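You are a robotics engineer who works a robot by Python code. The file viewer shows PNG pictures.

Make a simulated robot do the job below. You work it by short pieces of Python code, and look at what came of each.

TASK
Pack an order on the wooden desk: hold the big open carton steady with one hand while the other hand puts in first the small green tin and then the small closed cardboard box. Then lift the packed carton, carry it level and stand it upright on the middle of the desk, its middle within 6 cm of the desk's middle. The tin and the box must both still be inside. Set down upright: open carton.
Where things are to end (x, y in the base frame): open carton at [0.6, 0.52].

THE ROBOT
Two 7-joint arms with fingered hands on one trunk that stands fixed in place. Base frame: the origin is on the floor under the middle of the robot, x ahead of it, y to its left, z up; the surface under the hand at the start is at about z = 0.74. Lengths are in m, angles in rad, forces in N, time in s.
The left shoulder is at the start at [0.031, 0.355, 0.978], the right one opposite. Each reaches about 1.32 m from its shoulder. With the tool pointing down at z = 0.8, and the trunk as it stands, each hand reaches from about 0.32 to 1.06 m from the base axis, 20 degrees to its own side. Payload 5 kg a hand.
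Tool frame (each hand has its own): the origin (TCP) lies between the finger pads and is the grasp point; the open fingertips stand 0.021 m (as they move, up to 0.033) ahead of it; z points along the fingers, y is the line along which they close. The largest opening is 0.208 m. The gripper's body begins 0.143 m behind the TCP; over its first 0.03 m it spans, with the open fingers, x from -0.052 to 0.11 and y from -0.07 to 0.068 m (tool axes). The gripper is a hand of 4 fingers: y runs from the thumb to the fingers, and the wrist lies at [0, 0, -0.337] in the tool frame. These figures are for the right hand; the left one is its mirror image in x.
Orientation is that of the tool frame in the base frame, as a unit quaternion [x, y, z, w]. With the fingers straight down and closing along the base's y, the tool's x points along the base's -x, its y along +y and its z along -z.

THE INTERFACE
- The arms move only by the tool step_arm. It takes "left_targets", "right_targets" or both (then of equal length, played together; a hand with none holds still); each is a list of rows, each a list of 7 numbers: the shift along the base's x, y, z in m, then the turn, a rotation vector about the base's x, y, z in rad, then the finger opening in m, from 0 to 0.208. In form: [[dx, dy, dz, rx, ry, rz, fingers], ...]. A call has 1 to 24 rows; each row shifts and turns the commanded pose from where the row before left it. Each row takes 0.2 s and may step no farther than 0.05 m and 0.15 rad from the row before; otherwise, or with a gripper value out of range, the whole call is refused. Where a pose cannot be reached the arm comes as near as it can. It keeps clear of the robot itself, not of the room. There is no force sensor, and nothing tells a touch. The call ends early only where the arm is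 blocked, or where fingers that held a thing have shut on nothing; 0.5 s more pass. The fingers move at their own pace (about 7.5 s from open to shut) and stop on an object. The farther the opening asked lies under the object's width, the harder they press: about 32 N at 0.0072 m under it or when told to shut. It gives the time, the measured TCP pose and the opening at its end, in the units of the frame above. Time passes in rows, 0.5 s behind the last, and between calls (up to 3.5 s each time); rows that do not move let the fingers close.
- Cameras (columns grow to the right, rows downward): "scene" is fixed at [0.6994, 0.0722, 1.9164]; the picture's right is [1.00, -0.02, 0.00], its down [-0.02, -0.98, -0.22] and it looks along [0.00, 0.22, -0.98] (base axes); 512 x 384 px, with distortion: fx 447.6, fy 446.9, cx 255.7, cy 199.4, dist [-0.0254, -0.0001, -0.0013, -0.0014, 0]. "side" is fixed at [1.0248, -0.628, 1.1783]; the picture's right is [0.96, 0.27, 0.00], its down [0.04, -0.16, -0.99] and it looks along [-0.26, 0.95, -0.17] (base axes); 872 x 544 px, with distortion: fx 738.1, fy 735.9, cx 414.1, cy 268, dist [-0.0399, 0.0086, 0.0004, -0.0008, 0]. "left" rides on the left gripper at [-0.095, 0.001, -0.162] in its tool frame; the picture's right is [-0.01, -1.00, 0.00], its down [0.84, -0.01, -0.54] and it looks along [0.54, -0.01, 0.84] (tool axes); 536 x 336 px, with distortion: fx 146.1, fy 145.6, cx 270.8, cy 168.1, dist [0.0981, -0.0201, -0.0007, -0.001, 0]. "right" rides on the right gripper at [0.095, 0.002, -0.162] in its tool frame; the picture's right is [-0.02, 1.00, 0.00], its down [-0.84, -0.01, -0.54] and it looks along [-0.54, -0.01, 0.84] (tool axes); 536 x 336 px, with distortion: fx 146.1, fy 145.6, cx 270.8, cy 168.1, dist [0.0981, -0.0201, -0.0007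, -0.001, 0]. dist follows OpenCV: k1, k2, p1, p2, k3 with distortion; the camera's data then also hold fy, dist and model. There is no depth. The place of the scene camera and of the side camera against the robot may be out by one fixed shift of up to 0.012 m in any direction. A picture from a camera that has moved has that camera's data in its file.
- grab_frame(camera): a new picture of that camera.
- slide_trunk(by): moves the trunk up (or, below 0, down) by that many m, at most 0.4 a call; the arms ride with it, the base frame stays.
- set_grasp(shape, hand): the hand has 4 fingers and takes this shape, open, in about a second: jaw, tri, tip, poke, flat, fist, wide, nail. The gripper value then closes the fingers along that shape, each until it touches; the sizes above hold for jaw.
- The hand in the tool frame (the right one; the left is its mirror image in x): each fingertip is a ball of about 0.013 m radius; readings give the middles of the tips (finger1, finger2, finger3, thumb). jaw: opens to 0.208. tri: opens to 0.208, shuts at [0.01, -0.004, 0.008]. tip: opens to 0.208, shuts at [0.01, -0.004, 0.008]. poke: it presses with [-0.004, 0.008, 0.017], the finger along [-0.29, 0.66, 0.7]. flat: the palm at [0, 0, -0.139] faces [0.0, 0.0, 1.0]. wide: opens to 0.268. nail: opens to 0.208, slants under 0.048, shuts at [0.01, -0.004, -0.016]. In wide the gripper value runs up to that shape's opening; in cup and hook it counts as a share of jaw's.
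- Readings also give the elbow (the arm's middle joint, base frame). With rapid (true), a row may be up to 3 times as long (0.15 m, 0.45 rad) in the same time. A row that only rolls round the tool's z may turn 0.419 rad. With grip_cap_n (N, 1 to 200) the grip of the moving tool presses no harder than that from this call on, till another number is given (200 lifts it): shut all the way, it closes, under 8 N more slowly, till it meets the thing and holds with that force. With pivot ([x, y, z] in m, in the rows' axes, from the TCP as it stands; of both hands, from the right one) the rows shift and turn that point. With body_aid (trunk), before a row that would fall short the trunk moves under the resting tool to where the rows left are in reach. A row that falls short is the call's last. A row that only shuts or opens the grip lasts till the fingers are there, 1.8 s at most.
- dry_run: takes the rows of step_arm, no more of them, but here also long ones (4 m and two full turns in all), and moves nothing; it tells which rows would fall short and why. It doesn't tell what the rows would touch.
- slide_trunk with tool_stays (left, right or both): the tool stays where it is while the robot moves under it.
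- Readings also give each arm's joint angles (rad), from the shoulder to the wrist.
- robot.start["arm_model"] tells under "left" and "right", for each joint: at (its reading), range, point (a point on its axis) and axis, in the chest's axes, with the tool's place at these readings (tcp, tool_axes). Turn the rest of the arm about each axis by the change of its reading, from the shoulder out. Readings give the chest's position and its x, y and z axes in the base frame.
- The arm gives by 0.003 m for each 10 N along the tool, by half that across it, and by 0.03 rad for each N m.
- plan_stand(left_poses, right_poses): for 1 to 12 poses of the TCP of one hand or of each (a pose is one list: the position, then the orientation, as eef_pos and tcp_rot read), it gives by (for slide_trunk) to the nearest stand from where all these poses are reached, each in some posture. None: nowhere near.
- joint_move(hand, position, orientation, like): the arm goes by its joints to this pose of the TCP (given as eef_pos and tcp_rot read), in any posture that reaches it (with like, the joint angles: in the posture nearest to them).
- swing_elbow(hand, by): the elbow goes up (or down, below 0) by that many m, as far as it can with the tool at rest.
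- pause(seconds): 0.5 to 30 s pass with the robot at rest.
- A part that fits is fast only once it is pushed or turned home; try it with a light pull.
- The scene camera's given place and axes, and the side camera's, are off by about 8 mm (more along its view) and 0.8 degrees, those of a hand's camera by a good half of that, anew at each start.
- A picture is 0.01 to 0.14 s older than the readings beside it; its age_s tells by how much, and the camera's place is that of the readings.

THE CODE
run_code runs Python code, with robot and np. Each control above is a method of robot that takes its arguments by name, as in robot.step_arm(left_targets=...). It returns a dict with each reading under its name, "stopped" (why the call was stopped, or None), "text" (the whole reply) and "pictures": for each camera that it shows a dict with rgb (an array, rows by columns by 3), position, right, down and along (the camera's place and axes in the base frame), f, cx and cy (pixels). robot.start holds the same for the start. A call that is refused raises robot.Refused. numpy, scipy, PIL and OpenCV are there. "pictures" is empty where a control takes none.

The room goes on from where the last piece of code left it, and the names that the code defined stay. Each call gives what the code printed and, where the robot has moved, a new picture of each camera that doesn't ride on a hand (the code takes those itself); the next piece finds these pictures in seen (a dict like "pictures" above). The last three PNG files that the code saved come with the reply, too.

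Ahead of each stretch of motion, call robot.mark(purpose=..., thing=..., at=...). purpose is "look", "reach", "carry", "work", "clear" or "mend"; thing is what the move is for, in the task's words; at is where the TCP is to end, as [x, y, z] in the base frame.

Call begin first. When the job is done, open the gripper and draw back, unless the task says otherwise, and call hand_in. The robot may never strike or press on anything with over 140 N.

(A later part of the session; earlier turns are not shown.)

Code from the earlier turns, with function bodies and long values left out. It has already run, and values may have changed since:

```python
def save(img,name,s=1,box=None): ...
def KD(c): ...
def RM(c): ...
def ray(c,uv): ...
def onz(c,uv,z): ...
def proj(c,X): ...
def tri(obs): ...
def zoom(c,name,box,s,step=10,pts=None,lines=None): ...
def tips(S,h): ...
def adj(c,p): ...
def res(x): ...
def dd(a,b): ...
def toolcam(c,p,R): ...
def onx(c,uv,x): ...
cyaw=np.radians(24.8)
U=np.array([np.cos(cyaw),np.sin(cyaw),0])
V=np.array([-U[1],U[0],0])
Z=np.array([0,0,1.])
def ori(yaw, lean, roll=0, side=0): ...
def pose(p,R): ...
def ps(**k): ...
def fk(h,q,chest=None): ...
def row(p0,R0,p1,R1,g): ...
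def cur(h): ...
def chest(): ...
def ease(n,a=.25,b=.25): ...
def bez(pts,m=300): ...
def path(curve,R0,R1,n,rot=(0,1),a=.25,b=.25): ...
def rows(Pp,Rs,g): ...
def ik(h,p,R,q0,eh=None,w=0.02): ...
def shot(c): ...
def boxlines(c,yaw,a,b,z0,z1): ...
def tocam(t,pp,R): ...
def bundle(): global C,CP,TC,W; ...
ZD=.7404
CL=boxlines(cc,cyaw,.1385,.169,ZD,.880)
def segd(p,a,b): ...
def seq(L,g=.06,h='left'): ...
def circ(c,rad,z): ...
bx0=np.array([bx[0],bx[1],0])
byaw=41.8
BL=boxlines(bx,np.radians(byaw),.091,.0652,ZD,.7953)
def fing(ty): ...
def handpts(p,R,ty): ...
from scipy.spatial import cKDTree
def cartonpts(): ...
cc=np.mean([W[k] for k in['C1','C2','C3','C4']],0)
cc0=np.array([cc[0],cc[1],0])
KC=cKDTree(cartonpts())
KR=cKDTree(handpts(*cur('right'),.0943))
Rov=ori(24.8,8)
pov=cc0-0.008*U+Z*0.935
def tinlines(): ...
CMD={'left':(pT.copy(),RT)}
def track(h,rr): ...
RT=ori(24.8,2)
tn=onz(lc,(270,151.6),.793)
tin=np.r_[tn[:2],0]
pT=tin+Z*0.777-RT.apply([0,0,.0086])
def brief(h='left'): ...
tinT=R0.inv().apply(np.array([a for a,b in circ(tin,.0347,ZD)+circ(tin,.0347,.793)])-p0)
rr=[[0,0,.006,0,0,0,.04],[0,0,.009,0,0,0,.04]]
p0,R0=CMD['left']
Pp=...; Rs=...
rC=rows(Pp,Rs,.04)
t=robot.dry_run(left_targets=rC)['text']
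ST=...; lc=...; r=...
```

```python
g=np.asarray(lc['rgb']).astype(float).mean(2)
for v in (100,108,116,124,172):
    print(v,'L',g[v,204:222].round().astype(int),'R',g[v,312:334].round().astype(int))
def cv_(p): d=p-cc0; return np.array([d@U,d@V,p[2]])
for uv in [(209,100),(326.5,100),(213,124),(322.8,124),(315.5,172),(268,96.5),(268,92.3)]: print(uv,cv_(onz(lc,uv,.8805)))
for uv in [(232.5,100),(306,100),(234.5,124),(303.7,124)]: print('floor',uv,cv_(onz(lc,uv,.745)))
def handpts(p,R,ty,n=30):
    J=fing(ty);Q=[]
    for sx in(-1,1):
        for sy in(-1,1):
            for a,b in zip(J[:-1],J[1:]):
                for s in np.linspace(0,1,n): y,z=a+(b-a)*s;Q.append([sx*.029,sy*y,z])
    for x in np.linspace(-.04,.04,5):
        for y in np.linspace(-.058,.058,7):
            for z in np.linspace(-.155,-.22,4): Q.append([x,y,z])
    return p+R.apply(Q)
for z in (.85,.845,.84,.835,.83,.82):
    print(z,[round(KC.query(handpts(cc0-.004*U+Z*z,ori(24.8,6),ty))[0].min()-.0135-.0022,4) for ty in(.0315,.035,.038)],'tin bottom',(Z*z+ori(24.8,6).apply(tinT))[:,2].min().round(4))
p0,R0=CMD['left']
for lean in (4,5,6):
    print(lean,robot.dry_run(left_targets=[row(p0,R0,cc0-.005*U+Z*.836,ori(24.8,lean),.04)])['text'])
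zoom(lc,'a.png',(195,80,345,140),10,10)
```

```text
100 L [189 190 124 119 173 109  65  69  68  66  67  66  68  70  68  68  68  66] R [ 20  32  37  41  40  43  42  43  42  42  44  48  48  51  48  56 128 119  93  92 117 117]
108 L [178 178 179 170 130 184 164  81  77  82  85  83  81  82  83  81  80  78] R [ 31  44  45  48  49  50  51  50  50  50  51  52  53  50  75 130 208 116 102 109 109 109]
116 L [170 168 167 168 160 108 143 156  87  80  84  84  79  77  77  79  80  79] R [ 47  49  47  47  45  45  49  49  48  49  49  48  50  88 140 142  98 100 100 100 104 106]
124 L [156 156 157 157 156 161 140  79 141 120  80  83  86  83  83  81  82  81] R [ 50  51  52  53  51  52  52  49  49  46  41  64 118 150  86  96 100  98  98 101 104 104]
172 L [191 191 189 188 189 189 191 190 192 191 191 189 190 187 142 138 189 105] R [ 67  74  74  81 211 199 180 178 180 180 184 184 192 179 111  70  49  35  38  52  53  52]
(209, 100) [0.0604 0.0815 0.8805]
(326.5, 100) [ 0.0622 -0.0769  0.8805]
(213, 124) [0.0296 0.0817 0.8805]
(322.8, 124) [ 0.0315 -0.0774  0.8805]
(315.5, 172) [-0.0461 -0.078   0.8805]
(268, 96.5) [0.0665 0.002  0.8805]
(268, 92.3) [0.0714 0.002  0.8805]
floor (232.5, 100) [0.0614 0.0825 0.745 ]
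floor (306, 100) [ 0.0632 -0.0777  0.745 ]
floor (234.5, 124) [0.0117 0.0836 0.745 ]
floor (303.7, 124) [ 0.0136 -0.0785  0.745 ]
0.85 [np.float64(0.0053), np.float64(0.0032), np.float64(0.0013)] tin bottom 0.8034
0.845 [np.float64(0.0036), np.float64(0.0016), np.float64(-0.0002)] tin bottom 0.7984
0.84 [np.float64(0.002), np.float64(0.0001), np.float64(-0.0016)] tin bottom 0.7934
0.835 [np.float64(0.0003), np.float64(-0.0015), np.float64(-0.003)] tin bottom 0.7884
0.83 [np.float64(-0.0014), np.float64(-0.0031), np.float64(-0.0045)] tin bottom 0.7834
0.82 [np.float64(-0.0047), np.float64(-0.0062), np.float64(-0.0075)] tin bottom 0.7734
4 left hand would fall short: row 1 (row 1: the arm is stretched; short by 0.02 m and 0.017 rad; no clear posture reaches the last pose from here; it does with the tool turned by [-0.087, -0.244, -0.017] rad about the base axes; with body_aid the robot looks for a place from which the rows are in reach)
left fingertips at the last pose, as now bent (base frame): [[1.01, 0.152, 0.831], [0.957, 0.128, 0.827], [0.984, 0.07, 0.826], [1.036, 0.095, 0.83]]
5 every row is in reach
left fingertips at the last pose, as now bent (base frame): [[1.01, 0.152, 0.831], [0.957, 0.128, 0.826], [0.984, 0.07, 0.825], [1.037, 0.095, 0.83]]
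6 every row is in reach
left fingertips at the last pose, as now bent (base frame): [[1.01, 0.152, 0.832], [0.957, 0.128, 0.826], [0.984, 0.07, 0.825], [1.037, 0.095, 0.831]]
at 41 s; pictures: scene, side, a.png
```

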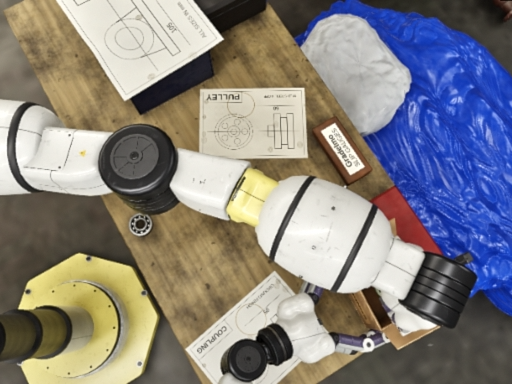

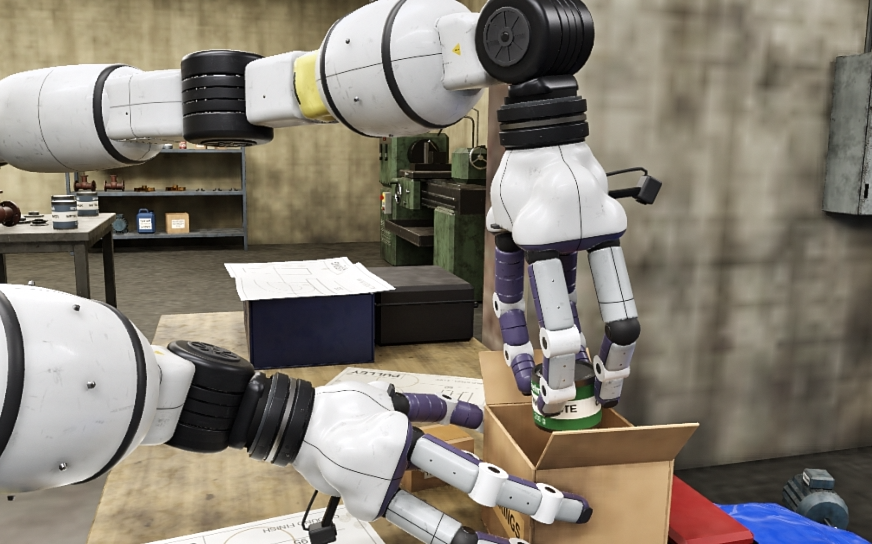

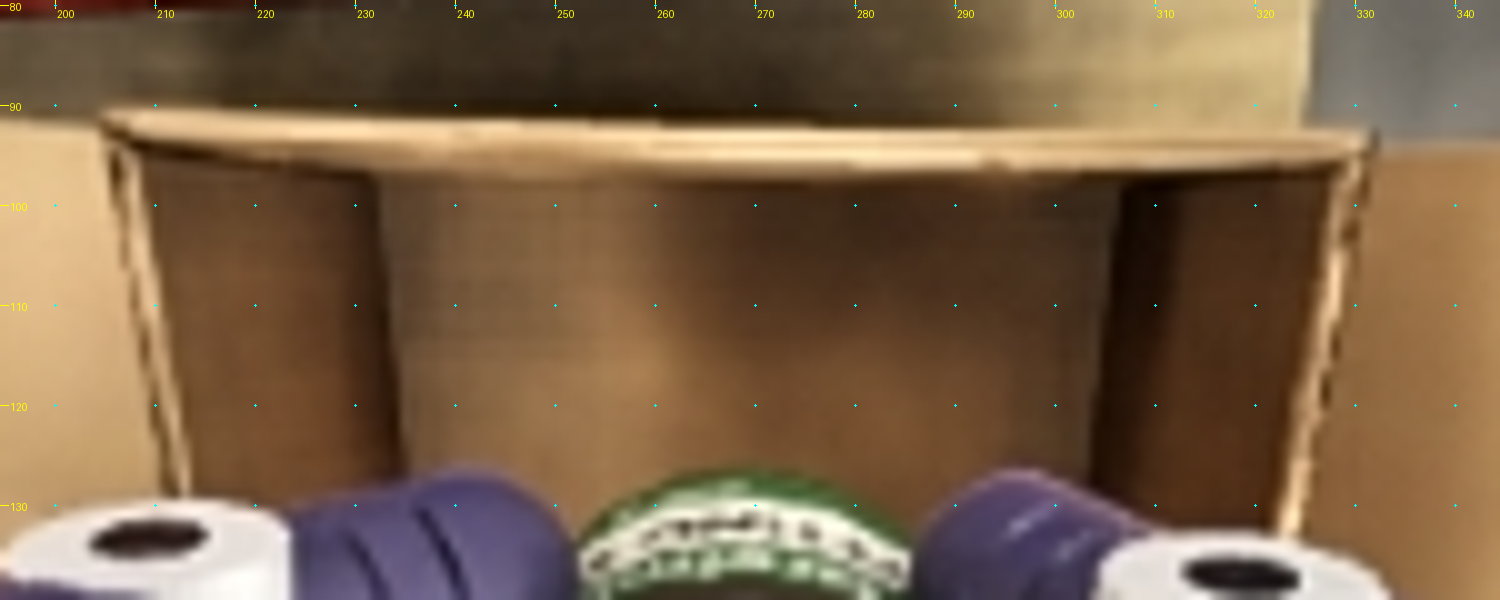

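```python
cc1=cc0+.0015*U+.0022*V
Rin=ori(24.8,6.3); pin=cc1-.004*U+.0003*V+Z*.836
p0,R0=CMD['left']
Pp,Rs=path(bez([p0,pin+.04*Z,pin]),R0,Rin,8,b=.5)
rr=rows(Pp,Rs,.04)
t=robot.dry_run(left_targets=rr)['text'];print(t)
if t.startswith('every row'):
    r=robot.step_arm(left_targets=rr); ST=r; track('left',rr); brief();brief('right');print(CMD['left'][0],CMD['left'][1].as_quat())
    lc=shot('left');zoom(lc,'a.png',(150,70,390,260),6,10,lines=tinlines())
    zoom(shot('side'),'b.png',(460,320,720,520),5,20)
```

```text
rows 8 max step 0.017 0.005
every row is in reach
left fingertips at the last pose, as now bent (base frame): [[1.011, 0.155, 0.832], [0.959, 0.132, 0.825], [0.986, 0.074, 0.824], [1.038, 0.098, 0.831]]
43.5 None [0.9945, 0.1133, 0.8409] [-0.216, 0.975, 0.014, 0.05] 0.0406 [[-0.029, 0.0312, 0.0075], [0.0288, 0.0324, 0.0083], [0.0285, -0.0318, 0.0084], [-0.0295, -0.0324, 0.0087]] [1.546, -0.11, -1.489, 0.326, -1.744, 1.515, -0.695]
43.5 None [0.9536, 0.0936, 0.8202] [-0.179, 0.799, 0.127, 0.56] 0.1697 [[0.0288, 0.0954, 0.0095], [-0.0296, 0.0942, 0.0103], [-0.0297, -0.095, 0.0096], [0.0299, -0.0946, 0.0094]] [1.391, 0.276, -1.834, 1.52, 0.019, -0.805, 0.112]
[0.9974 0.1149 0.836 ] [-0.2144  0.9752  0.0118  0.0537]
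at 43 s; pictures: scene, side, a.png, b.png
```

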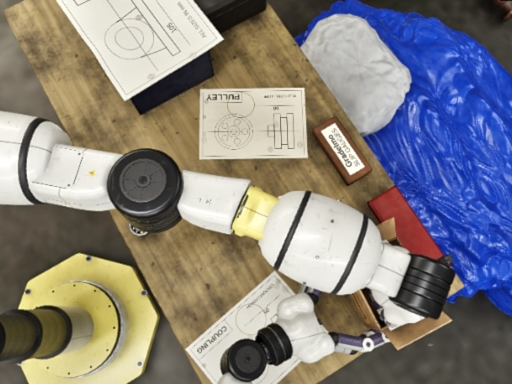

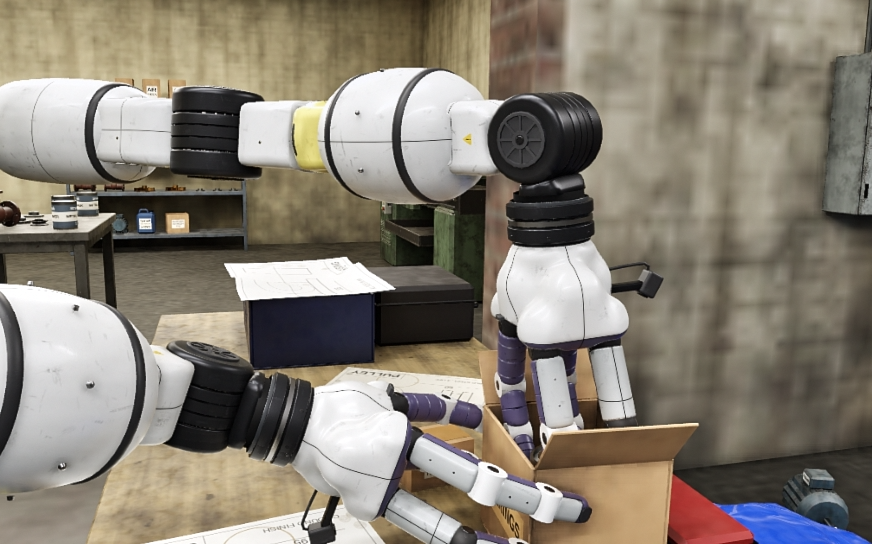

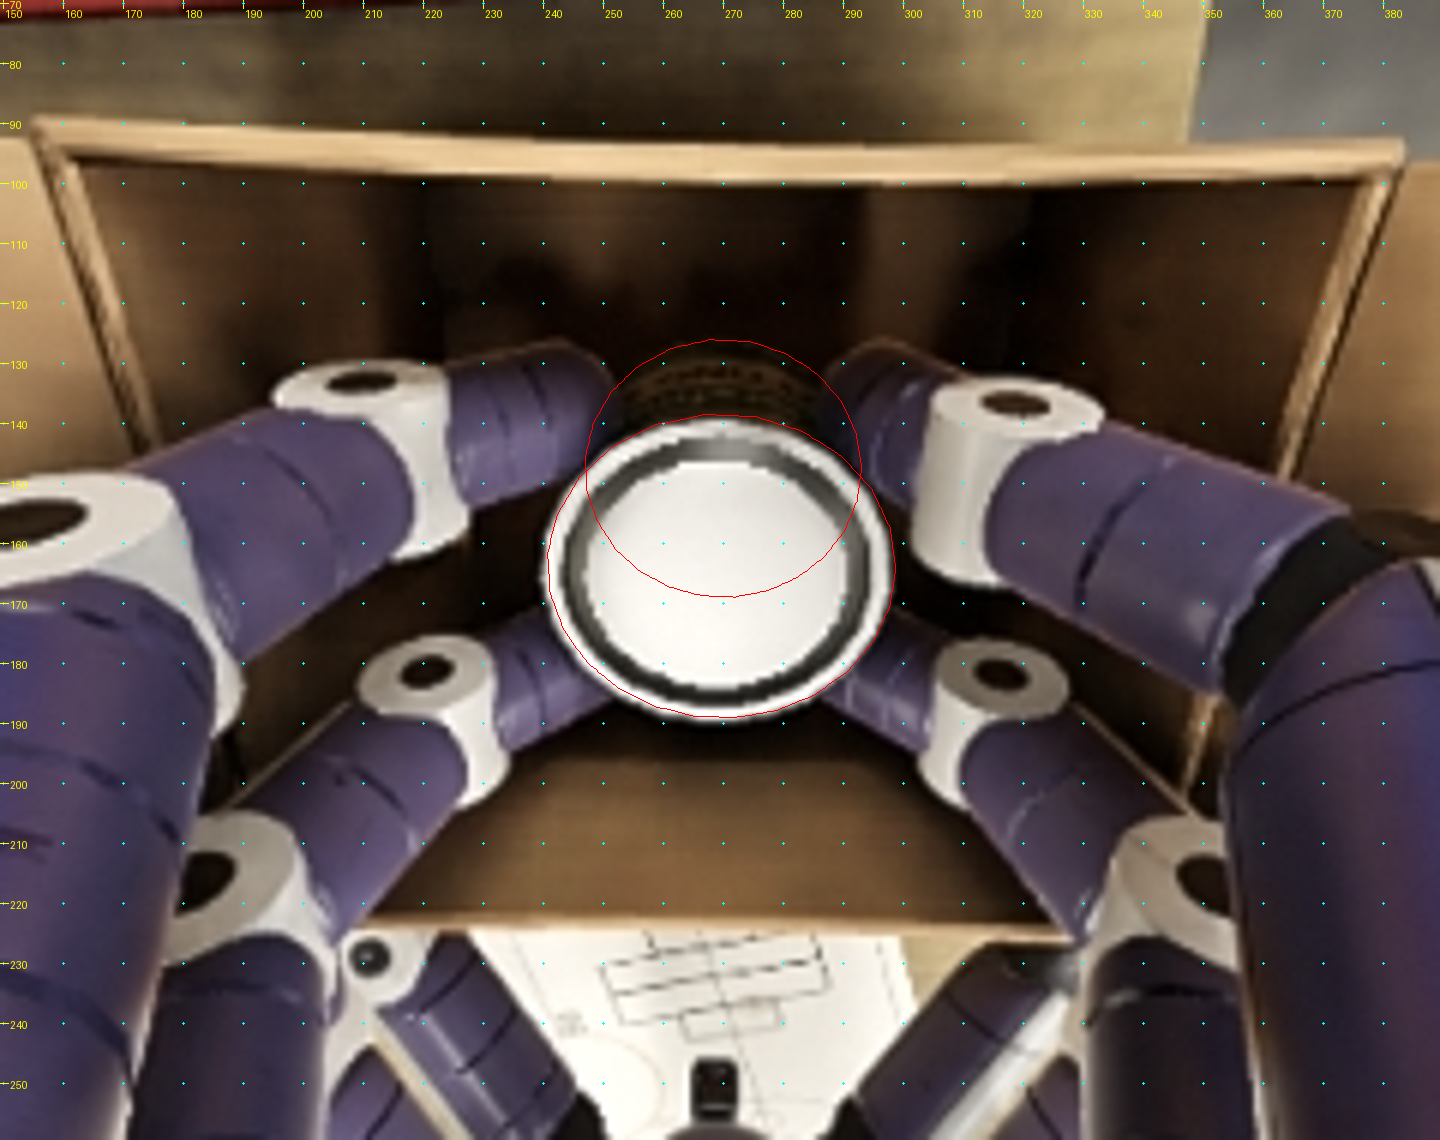

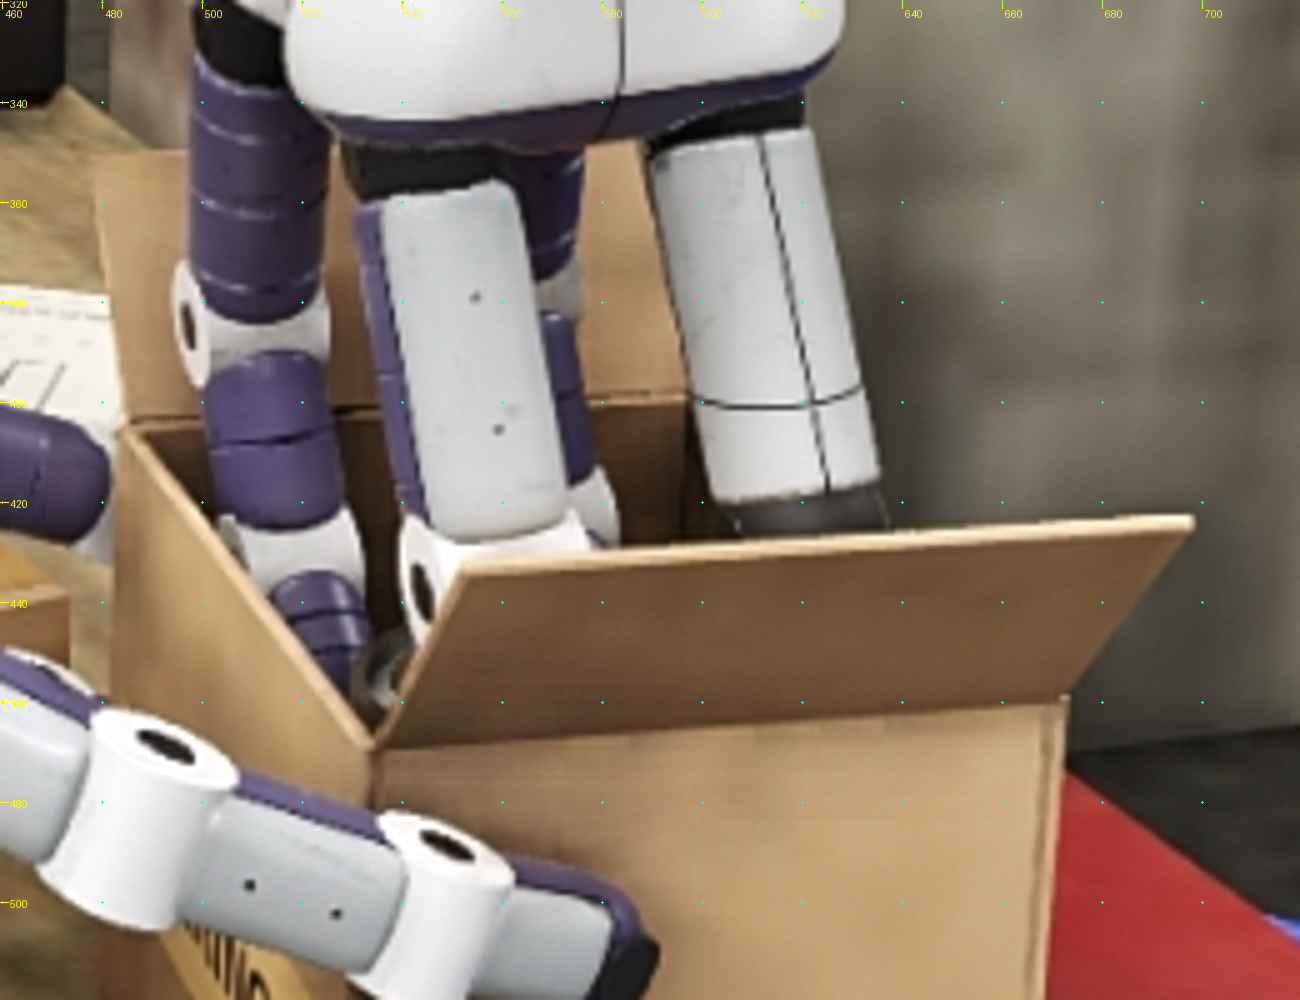

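```python
robot.mark(purpose='clear',thing='small green tin',at=[float(pin[0]),float(pin[1]),0.95])
rr=[[0,0,.006,0,0,0,.046],[0,0,.004,0,0,0,.05],[0,0,.004,0,0,0,.05]]
r=robot.step_arm(left_targets=rr); ST=r; track('left',rr); brief();brief('right');print(CMD['left'][0])
lc=shot('left');zoom(lc,'a.png',(150,70,390,260),6,10,lines=tinlines())
```

```text
44.6 None [0.9974, 0.1132, 0.8488] [-0.217, 0.975, 0.014, 0.054] 0.0474 [[-0.0295, 0.037, 0.0079], [0.0293, 0.0335, 0.0069], [0.0295, -0.0338, 0.0082], [-0.0305, -0.0365, 0.0086]] [1.555, -0.099, -1.489, 0.349, -1.745, 1.517, -0.682]
44.6 None [0.9544, 0.0937, 0.8202] [-0.179, 0.799, 0.126, 0.56] 0.17 [[0.0288, 0.0954, 0.0095], [-0.0296, 0.0942, 0.0103], [-0.0294, -0.0938, 0.0106], [0.0298, -0.0941, 0.0097]] [1.389, 0.276, -1.834, 1.52, 0.017, -0.803, 0.112]
[0.9974 0.1149 0.85  ]
at 45 s; pictures: scene, side, a.png
```

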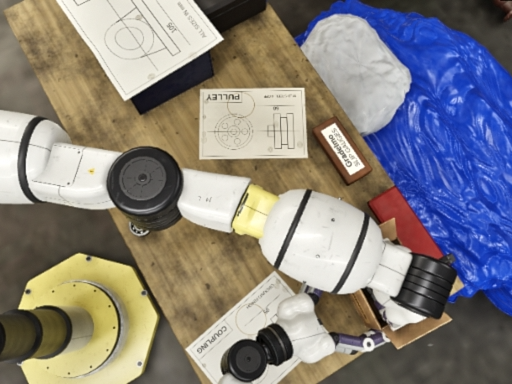

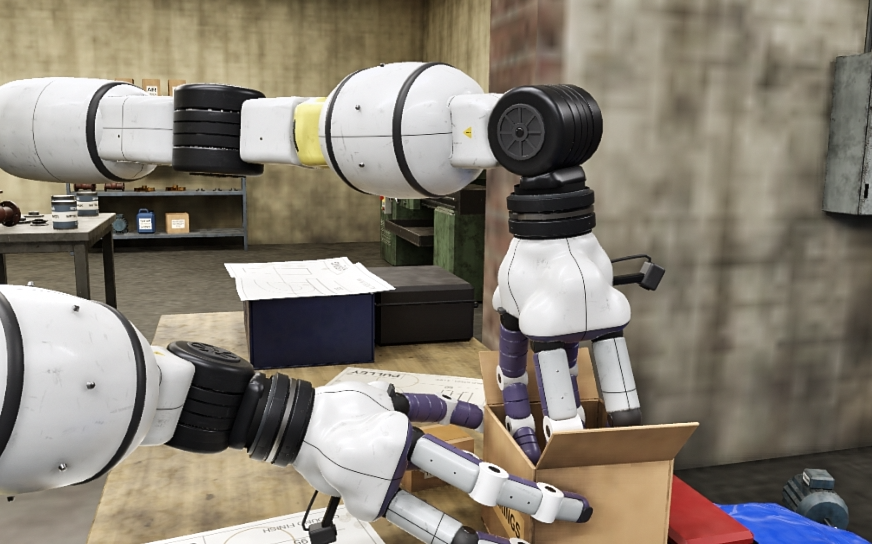

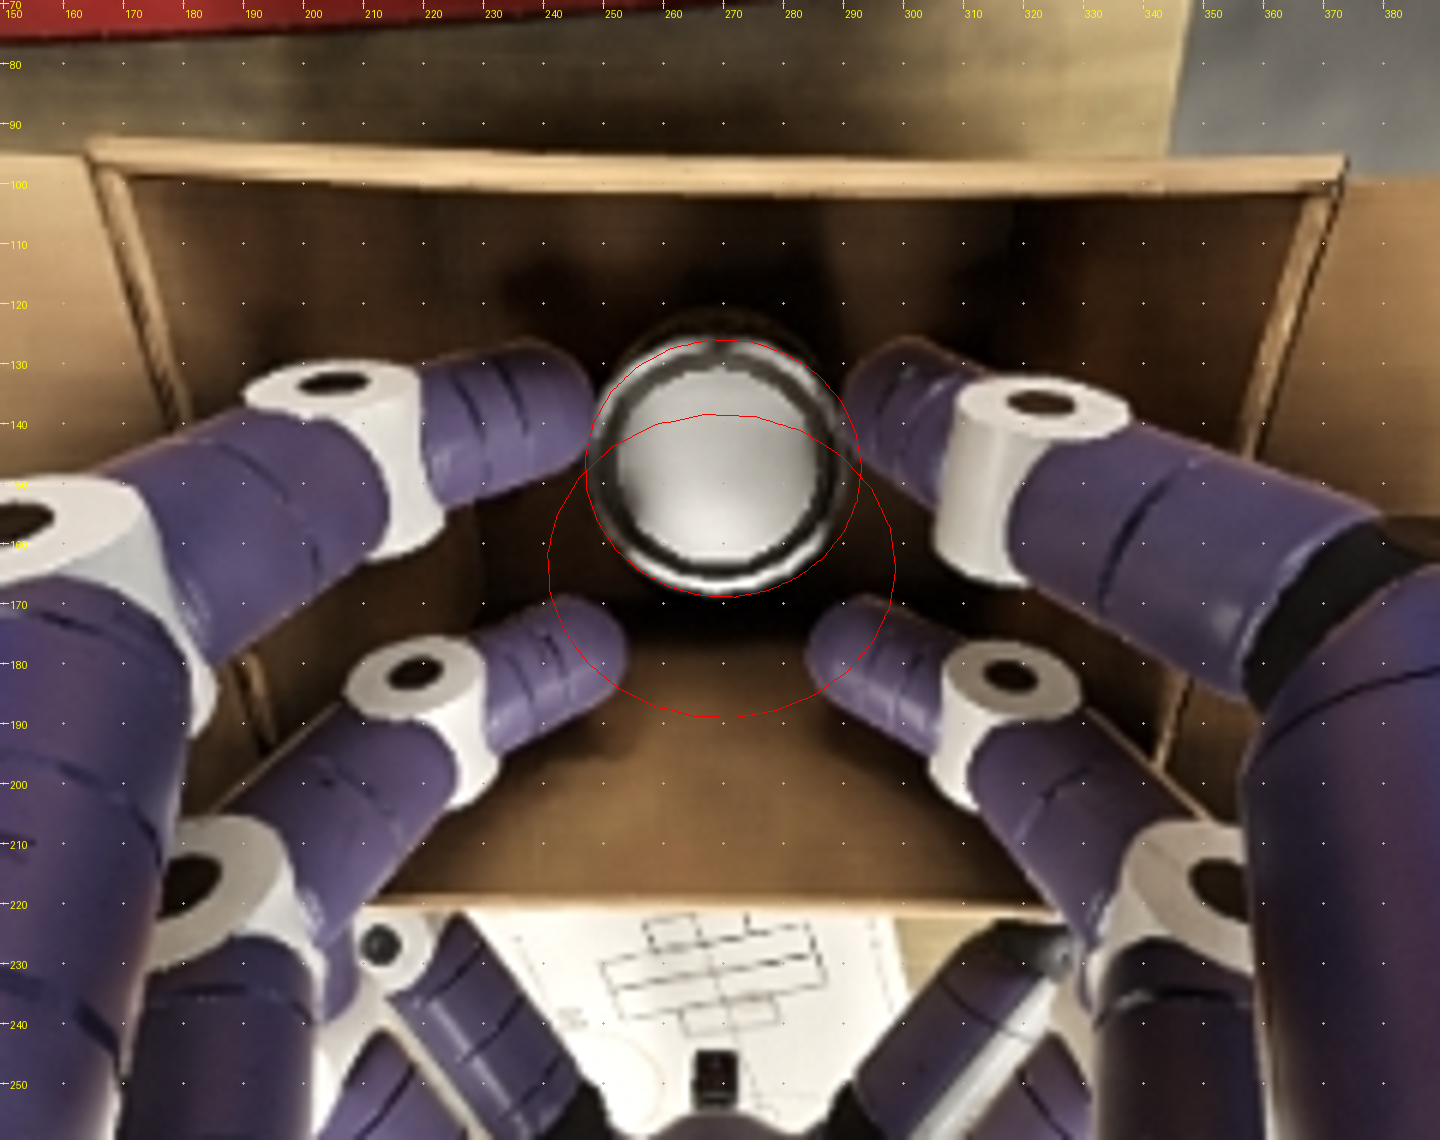

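```python
tin_in=onz(lc,(268.8,147.6),.798);print('tin in carton',cv_(tin_in),np.linalg.norm(onz(lc,(247.3,147),.798)-onz(lc,(290.3,147),.798)))
KR=cKDTree(handpts(*cur('right'),.0943))
e1=np.array([np.cos(np.radians(byaw)),np.sin(np.radians(byaw)),0]);e2=np.array([-e1[1],e1[0],0])
def boxgrasp(lean,side,off=0,under=.012,yaw=byaw):
    R=ori(yaw,lean,side=side);T_=R.apply([[sx*.029,sy*.043,.008] for sx in(-1,1) for sy in(-1,1)])
    p=bx0+off*e1-T_.mean(0)*[1,1,0];p[2]=.7953-under-T_[:,2].max();return p,R,(p+T_)[:,2]
for lean in (0,4):
    for side in (0,-4,-7,-10,-13):
        p,R,tz=boxgrasp(lean,side)
        zt=R.apply([0,0,1])
        cl=min(KR.query(handpts(p-s*zt,R,.053))[0].min()-.034 for s in np.linspace(0,.1,6))
        cf=min(KC.query(handpts(p-s*zt,R,.053))[0].min()-.019 for s in np.linspace(0,.15,7))
        print(lean,side,'right',round(cl,4),'flap',round(cf,4),tz)
```

```text
tin in carton [0.0003 0.0021 0.798 ] 0.0664145740422038
0 0 right -0.0111 flap -0.0059 [0.7833 0.7833 0.7833 0.7833]
0 -4 right -0.0056 flap 0.0045 [0.7833 0.7773 0.7833 0.7773]
0 -7 right -0.001 flap 0.011 [0.7833 0.7728 0.7833 0.7728]
0 -10 right 0.0031 flap 0.0173 [0.7833 0.7684 0.7833 0.7684]
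0 -13 right 0.0056 flap 0.0242 [0.7833 0.764  0.7833 0.764 ]
4 0 right -0.0114 flap -0.009 [0.7833 0.7833 0.7793 0.7793]
4 -4 right -0.0055 flap 0.0016 [0.7833 0.7773 0.7793 0.7733]
4 -7 right -0.0015 flap 0.0088 [0.7833 0.7728 0.7793 0.7688]
4 -10 right 0.0017 flap 0.0151 [0.7833 0.7684 0.7793 0.7644]
4 -13 right 0.004 flap 0.0221 [0.7833 0.764  0.7794 0.76  ]
at 45 s; pictures: none, as the robot has not moved
```

```python
def fing(ty):
    ys=[.0315,.052,.073,.0943,.117]
    f=lambda a:np.interp(ty,ys,a)
    return np.array([[ty,.008],[f([.0565,.0725,.0875,.1012,.112]),f([-.020,-.022,-.0245,-.027,-.028])],[f([.074,.083,.090,.095,.0945]),f([-.071,-.074,-.077,-.079,-.079])],[.047,-.146]])
for side in (-6,-9,-12):
    for ty,off in ((.058,.006),(.065,.013),(.073,.021)):
        p,R,tz=boxgrasp(2,side);p=p+off*e2
        cl=min(KR.query(handpts(p+s*Z,R,ty))[0].min()-.034 for s in np.linspace(0,.03,4))
        cf=min(KC.query(handpts(p+s*Z,R,ty))[0].min()-.019 for s in np.linspace(0,.03,4))
        a,b=CMD['left'];L=[(a+.12*Z-.02*U,ori(24.8,9)),(p+.17*Z+.03*e2,R),(p,R)];o=[]
        for q,Q in L:o.append(row(a,b,q,Q,.1));a,b=q,Q
        print(side,ty,off,'right',round(cl,4),'flap',round(cf,4),tz,robot.dry_run(left_targets=o)['text'].split('\n')[0])
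for side in (0,-3,-6,-9,-12):
    best=[]
    for dv in np.arange(-.012,.004,.001):
        R=ori(24.8,6,side=side)
        for z in np.arange(.89,.85,-.001):
            if KC.query(handpts(cc0-.002*U+dv*V+Z*z,R,.0455,12))[0].min()-.017-.0022<0: break
        best.append((round(z,3),round(dv,3)))
    print(side,min(best))
```

```text
-6 0.058 0.006 right 0.0014 flap 0.0176 [0.7833 0.7743 0.7813 0.7723] every row is in reach
-6 0.065 0.013 right 0.0042 flap 0.0211 [0.7833 0.7743 0.7813 0.7723] every row is in reach
-6 0.073 0.021 right 0.0068 flap 0.0247 [0.7833 0.7743 0.7813 0.7723] every row is in reach
-9 0.058 0.006 right 0.0042 flap 0.0211 [0.7833 0.7698 0.7813 0.7678] every row is in reach
-9 0.065 0.013 right 0.0066 flap 0.0242 [0.7833 0.7698 0.7813 0.7678] every row is in reach
-9 0.073 0.021 right 0.0093 flap 0.0276 [0.7833 0.7698 0.7813 0.7678] every row is in reach
-12 0.058 0.006 right 0.0066 flap 0.0245 [0.7833 0.7654 0.7813 0.7634] every row is in reach
-12 0.065 0.013 right 0.0092 flap 0.0273 [0.7833 0.7654 0.7813 0.7634] every row is in reach
-12 0.073 0.021 right 0.0121 flap 0.031 [0.7833 0.7654 0.7813 0.7634] every row is in reach
0 (np.float64(0.872), np.float64(0.0))
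-3 (np.float64(0.872), np.float64(-0.003))
-6 (np.float64(0.871), np.float64(-0.006))
-9 (np.float64(0.87), np.float64(-0.008))
-12 (np.float64(0.871), np.float64(-0.01))
at 45 s; pictures: scene, side
```

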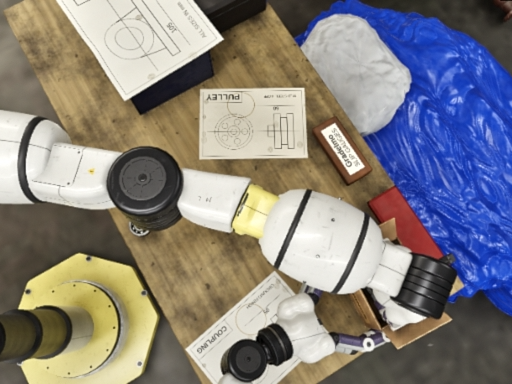

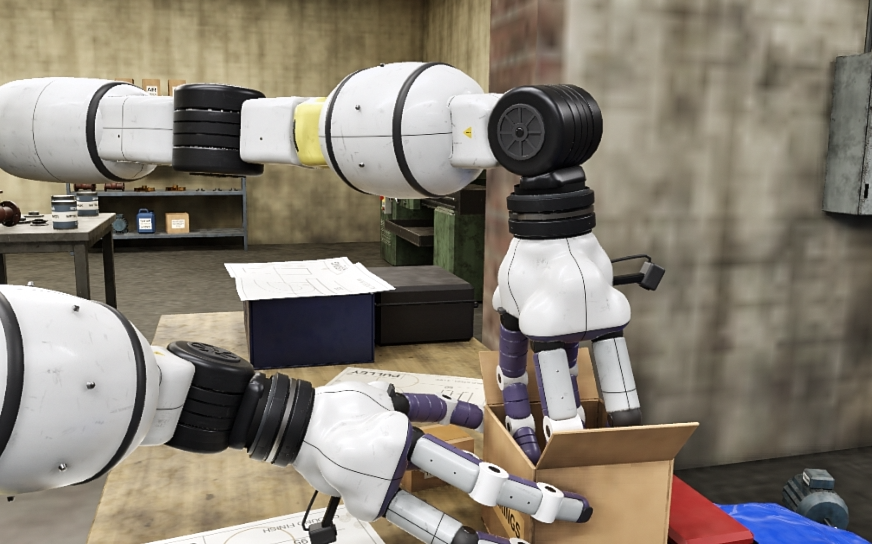

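```python
pB,RB,tz=boxgrasp(2,-10,under=.013);pB=pB+.015*e2
pBa=pB+.055*Z+.006*e2
p0,R0=CMD['left']
Pp,Rs=path(bez([p0,p0+.13*Z-.012*U,p0+.2*Z-.04*U,pBa+.25*Z-.03*U,pBa+.1*Z+.015*e2,pBa]),R0,RB,22,rot=(.08,.75),a=.25,b=.3)
G=[.044 if z<.9 and i<8 else .108 for i,z in enumerate(Pp[:-1,2])]
rB=rows(Pp,Rs,G)
g=.047
for p,R,gg in zip(Pp[1:],Rs[1:],G):
    g+=np.clip(gg-g,-.0056,.0056);H=handpts(p,R,g/2+.013)
    print(p,round(g,3),'right',round(KR.query(H)[0].min()-.034,3),'carton',round(KC.query(H-(cc1-cc0))[0].min()-.019,3))
print(robot.dry_run(left_targets=rB)['text'])
```

```text
rows 22 max step 0.0283 0.029
[0.9968 0.1146 0.8568] 0.044 right 0.011 carton 0.001
[0.9956 0.1141 0.8687] 0.044 right 0.018 carton 0.005
[0.9934 0.1135 0.8857] 0.044 right 0.029 carton 0.012
[0.9896 0.1133 0.9077] 0.044 right 0.042 carton 0.014
[0.9825 0.1145 0.9339] 0.05 right 0.055 carton 0.029
[0.9714 0.1188 0.9596] 0.055 right 0.065 carton 0.046
[0.9563 0.1268 0.9822] 0.061 right 0.075 carton 0.048
[0.9379 0.1388 1.    ] 0.066 right 0.083 carton 0.048
[0.9174 0.1539 1.0124] 0.072 right 0.093 carton 0.053
[0.896  0.1712 1.0189] 0.078 right 0.103 carton 0.062
[0.8747 0.1899 1.0196] 0.083 right 0.1 carton 0.074
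[0.8544 0.209  1.0144] 0.089 right 0.095 carton 0.071
[0.8363 0.2276 1.0031] 0.094 right 0.09 carton 0.056
[0.8213 0.2443 0.9859] 0.1 right 0.081 carton 0.041
[0.8104 0.2581 0.9637] 0.106 right 0.067 carton 0.028
[0.8038 0.2681 0.938 ] 0.108 right 0.052 carton 0.023
[0.801  0.2742 0.9113] 0.108 right 0.039 carton 0.021
[0.8009 0.2768 0.8879] 0.108 right 0.031 carton 0.02
[0.8018 0.2774 0.8686] 0.108 right 0.026 carton 0.021
[0.8031 0.2769 0.8537] 0.108 right 0.02 carton 0.021
[0.8041 0.2761 0.8431] 0.108 right 0.017 carton 0.021
[0.8047 0.2755 0.8367] 0.108 right 0.016 carton 0.021
every row is in reach
left fingertips at the last pose, as now bent (base frame): [[0.804, 0.32, 0.823], [0.763, 0.279, 0.823], [0.807, 0.23, 0.833], [0.853, 0.267, 0.835]]
at 45 s; pictures: scene, side
```

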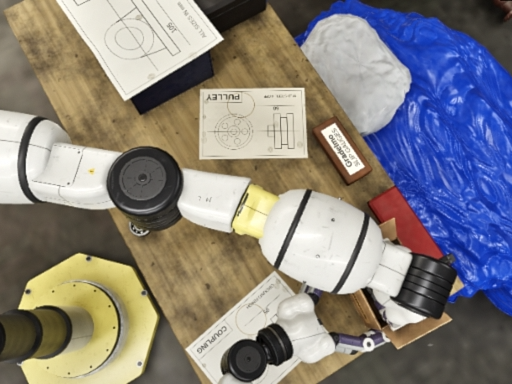

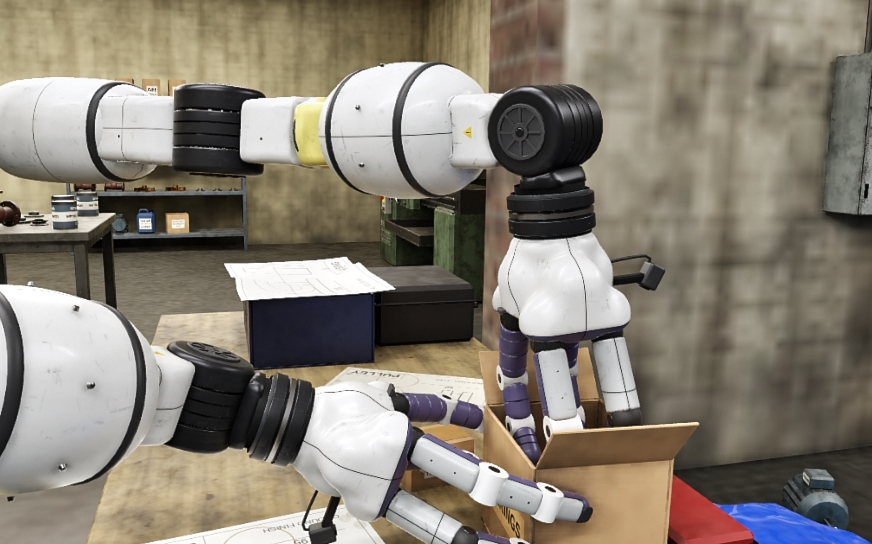

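```python
robot.mark(purpose='reach',thing='small closed cardboard box',at=[float(x) for x in pB])
r=robot.step_arm(left_targets=rB); ST=r; track('left',rB); brief();brief('right');print(CMD['left'][0])
lc=shot('left');zoom(lc,'a.png',(170,70,480,290),5,10,lines=BL,pts=tips(ST,'left'))
zoom(shot('scene'),'b.png',(240,170,470,370),6,20,lines=CL)
```

```text
49.4 None [0.8048, 0.2739, 0.8362] [-0.356, 0.93, -0.075, 0.047] 0.108 [[-0.0289, 0.067, 0.0093], [0.0294, 0.0673, 0.0089], [0.0295, -0.0656, 0.0089], [-0.0297, -0.0673, 0.0082]] [1.424, 0.689, -1.395, 1.593, -1.724, 1.484, 0.051]
49.4 None [0.9543, 0.0935, 0.82] [-0.178, 0.799, 0.127, 0.56] 0.1689 [[0.0288, 0.0954, 0.0095], [-0.0296, 0.0942, 0.0103], [-0.0294, -0.0938, 0.0106], [0.0287, -0.094, 0.0091]] [1.388, 0.278, -1.831, 1.52, 0.012, -0.803, 0.115]
[0.8047 0.2755 0.8367]
at 49 s; pictures: scene, side, a.png, b.png
```

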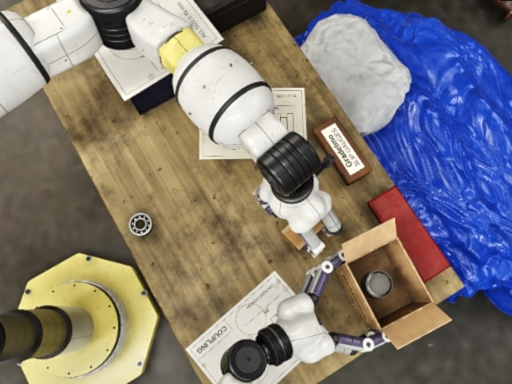

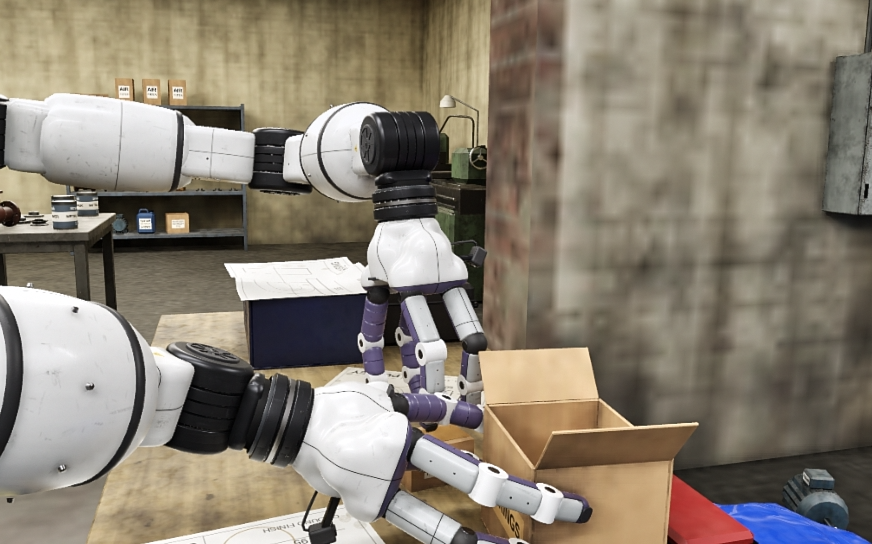

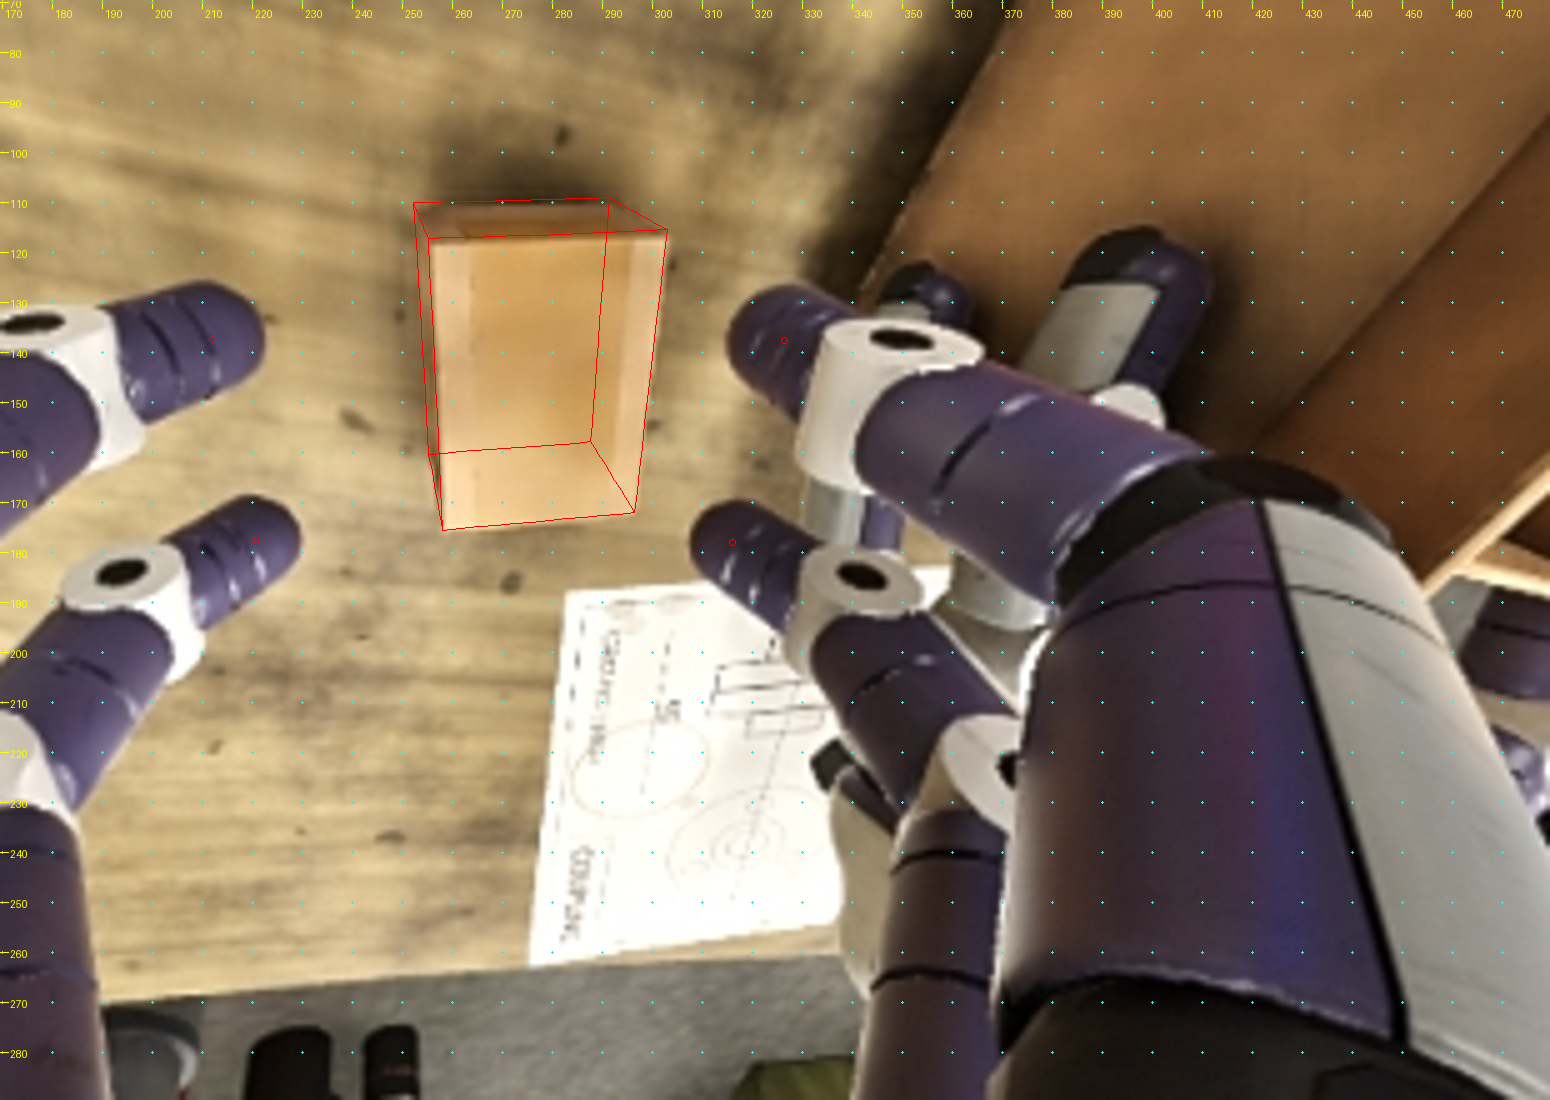

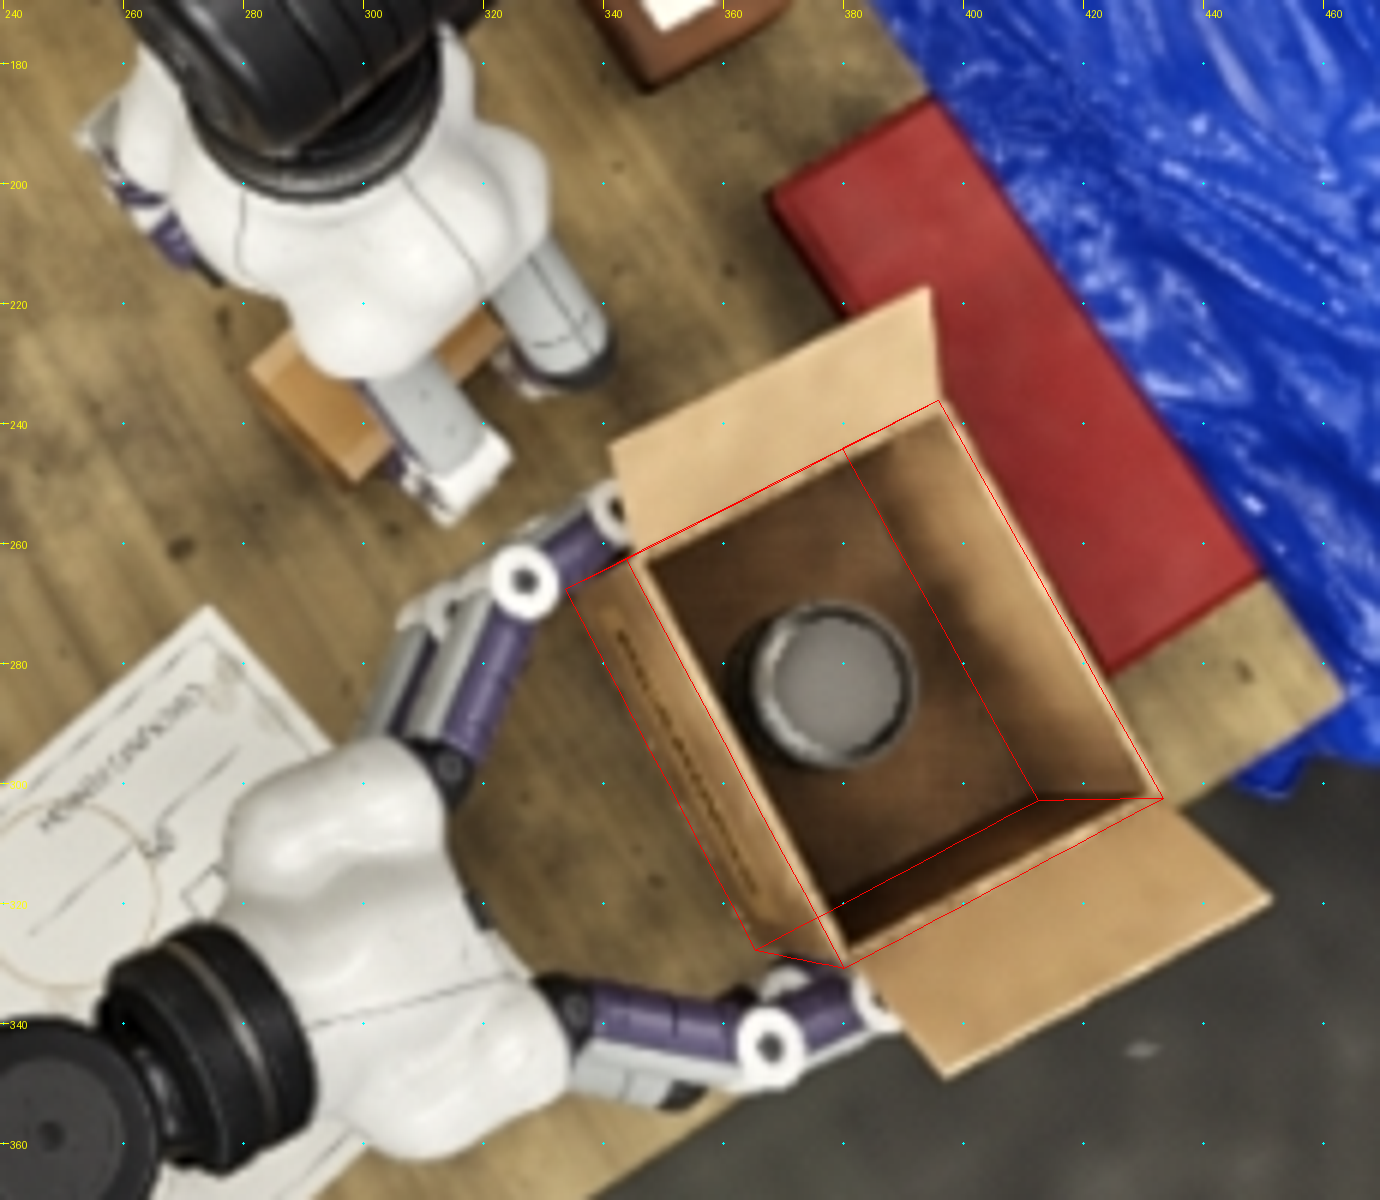

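```python
p0,R0=CMD['left']
Pp,Rs=path(bez([p0,pB+.035*Z,pB]),R0,RB,5)
rr=rows(Pp,Rs,[.108]*4+[.104])+[[0]*6+[.057]]
r=robot.step_arm(left_targets=rr,grip_cap_n=15); ST=r; track('left',rr); brief();brief('right');print(CMD['left'][0]);print(tips(ST,'left'))
lc=shot('left');zoom(lc,'a.png',(190,90,350,220),8,10,lines=BL,pts=tips(ST,'left'))
zoom(shot('right'),'b.png',(330,20,536,260),4,20)
```

```text
rows 5 max step 0.0135 0.0
52.2 None [0.8085, 0.2706, 0.7815] [-0.356, 0.93, -0.072, 0.048] 0.0663 [[-0.0284, 0.0416, 0.0069], [0.0286, 0.0383, 0.0062], [0.0286, -0.0488, 0.0074], [-0.0298, -0.0466, 0.008]] [1.37, 0.674, -1.419, 1.571, -1.775, 1.428, 0.047]
52.2 None [0.9543, 0.0934, 0.82] [-0.178, 0.8, 0.127, 0.559] 0.1685 [[0.0288, 0.0954, 0.0095], [-0.0296, 0.0942, 0.0103], [-0.0294, -0.0938, 0.0106], [0.0287, -0.094, 0.0091]] [1.388, 0.278, -1.833, 1.52, 0.014, -0.803, 0.113]
[0.8087 0.271  0.7817]
[[0.8033 0.3195 0.7688]
 [0.763  0.279  0.7679]
 [0.8203 0.2148 0.7813]
 [0.8623 0.2555 0.7826]]
at 52 s; pictures: scene, side, a.png, b.png
```

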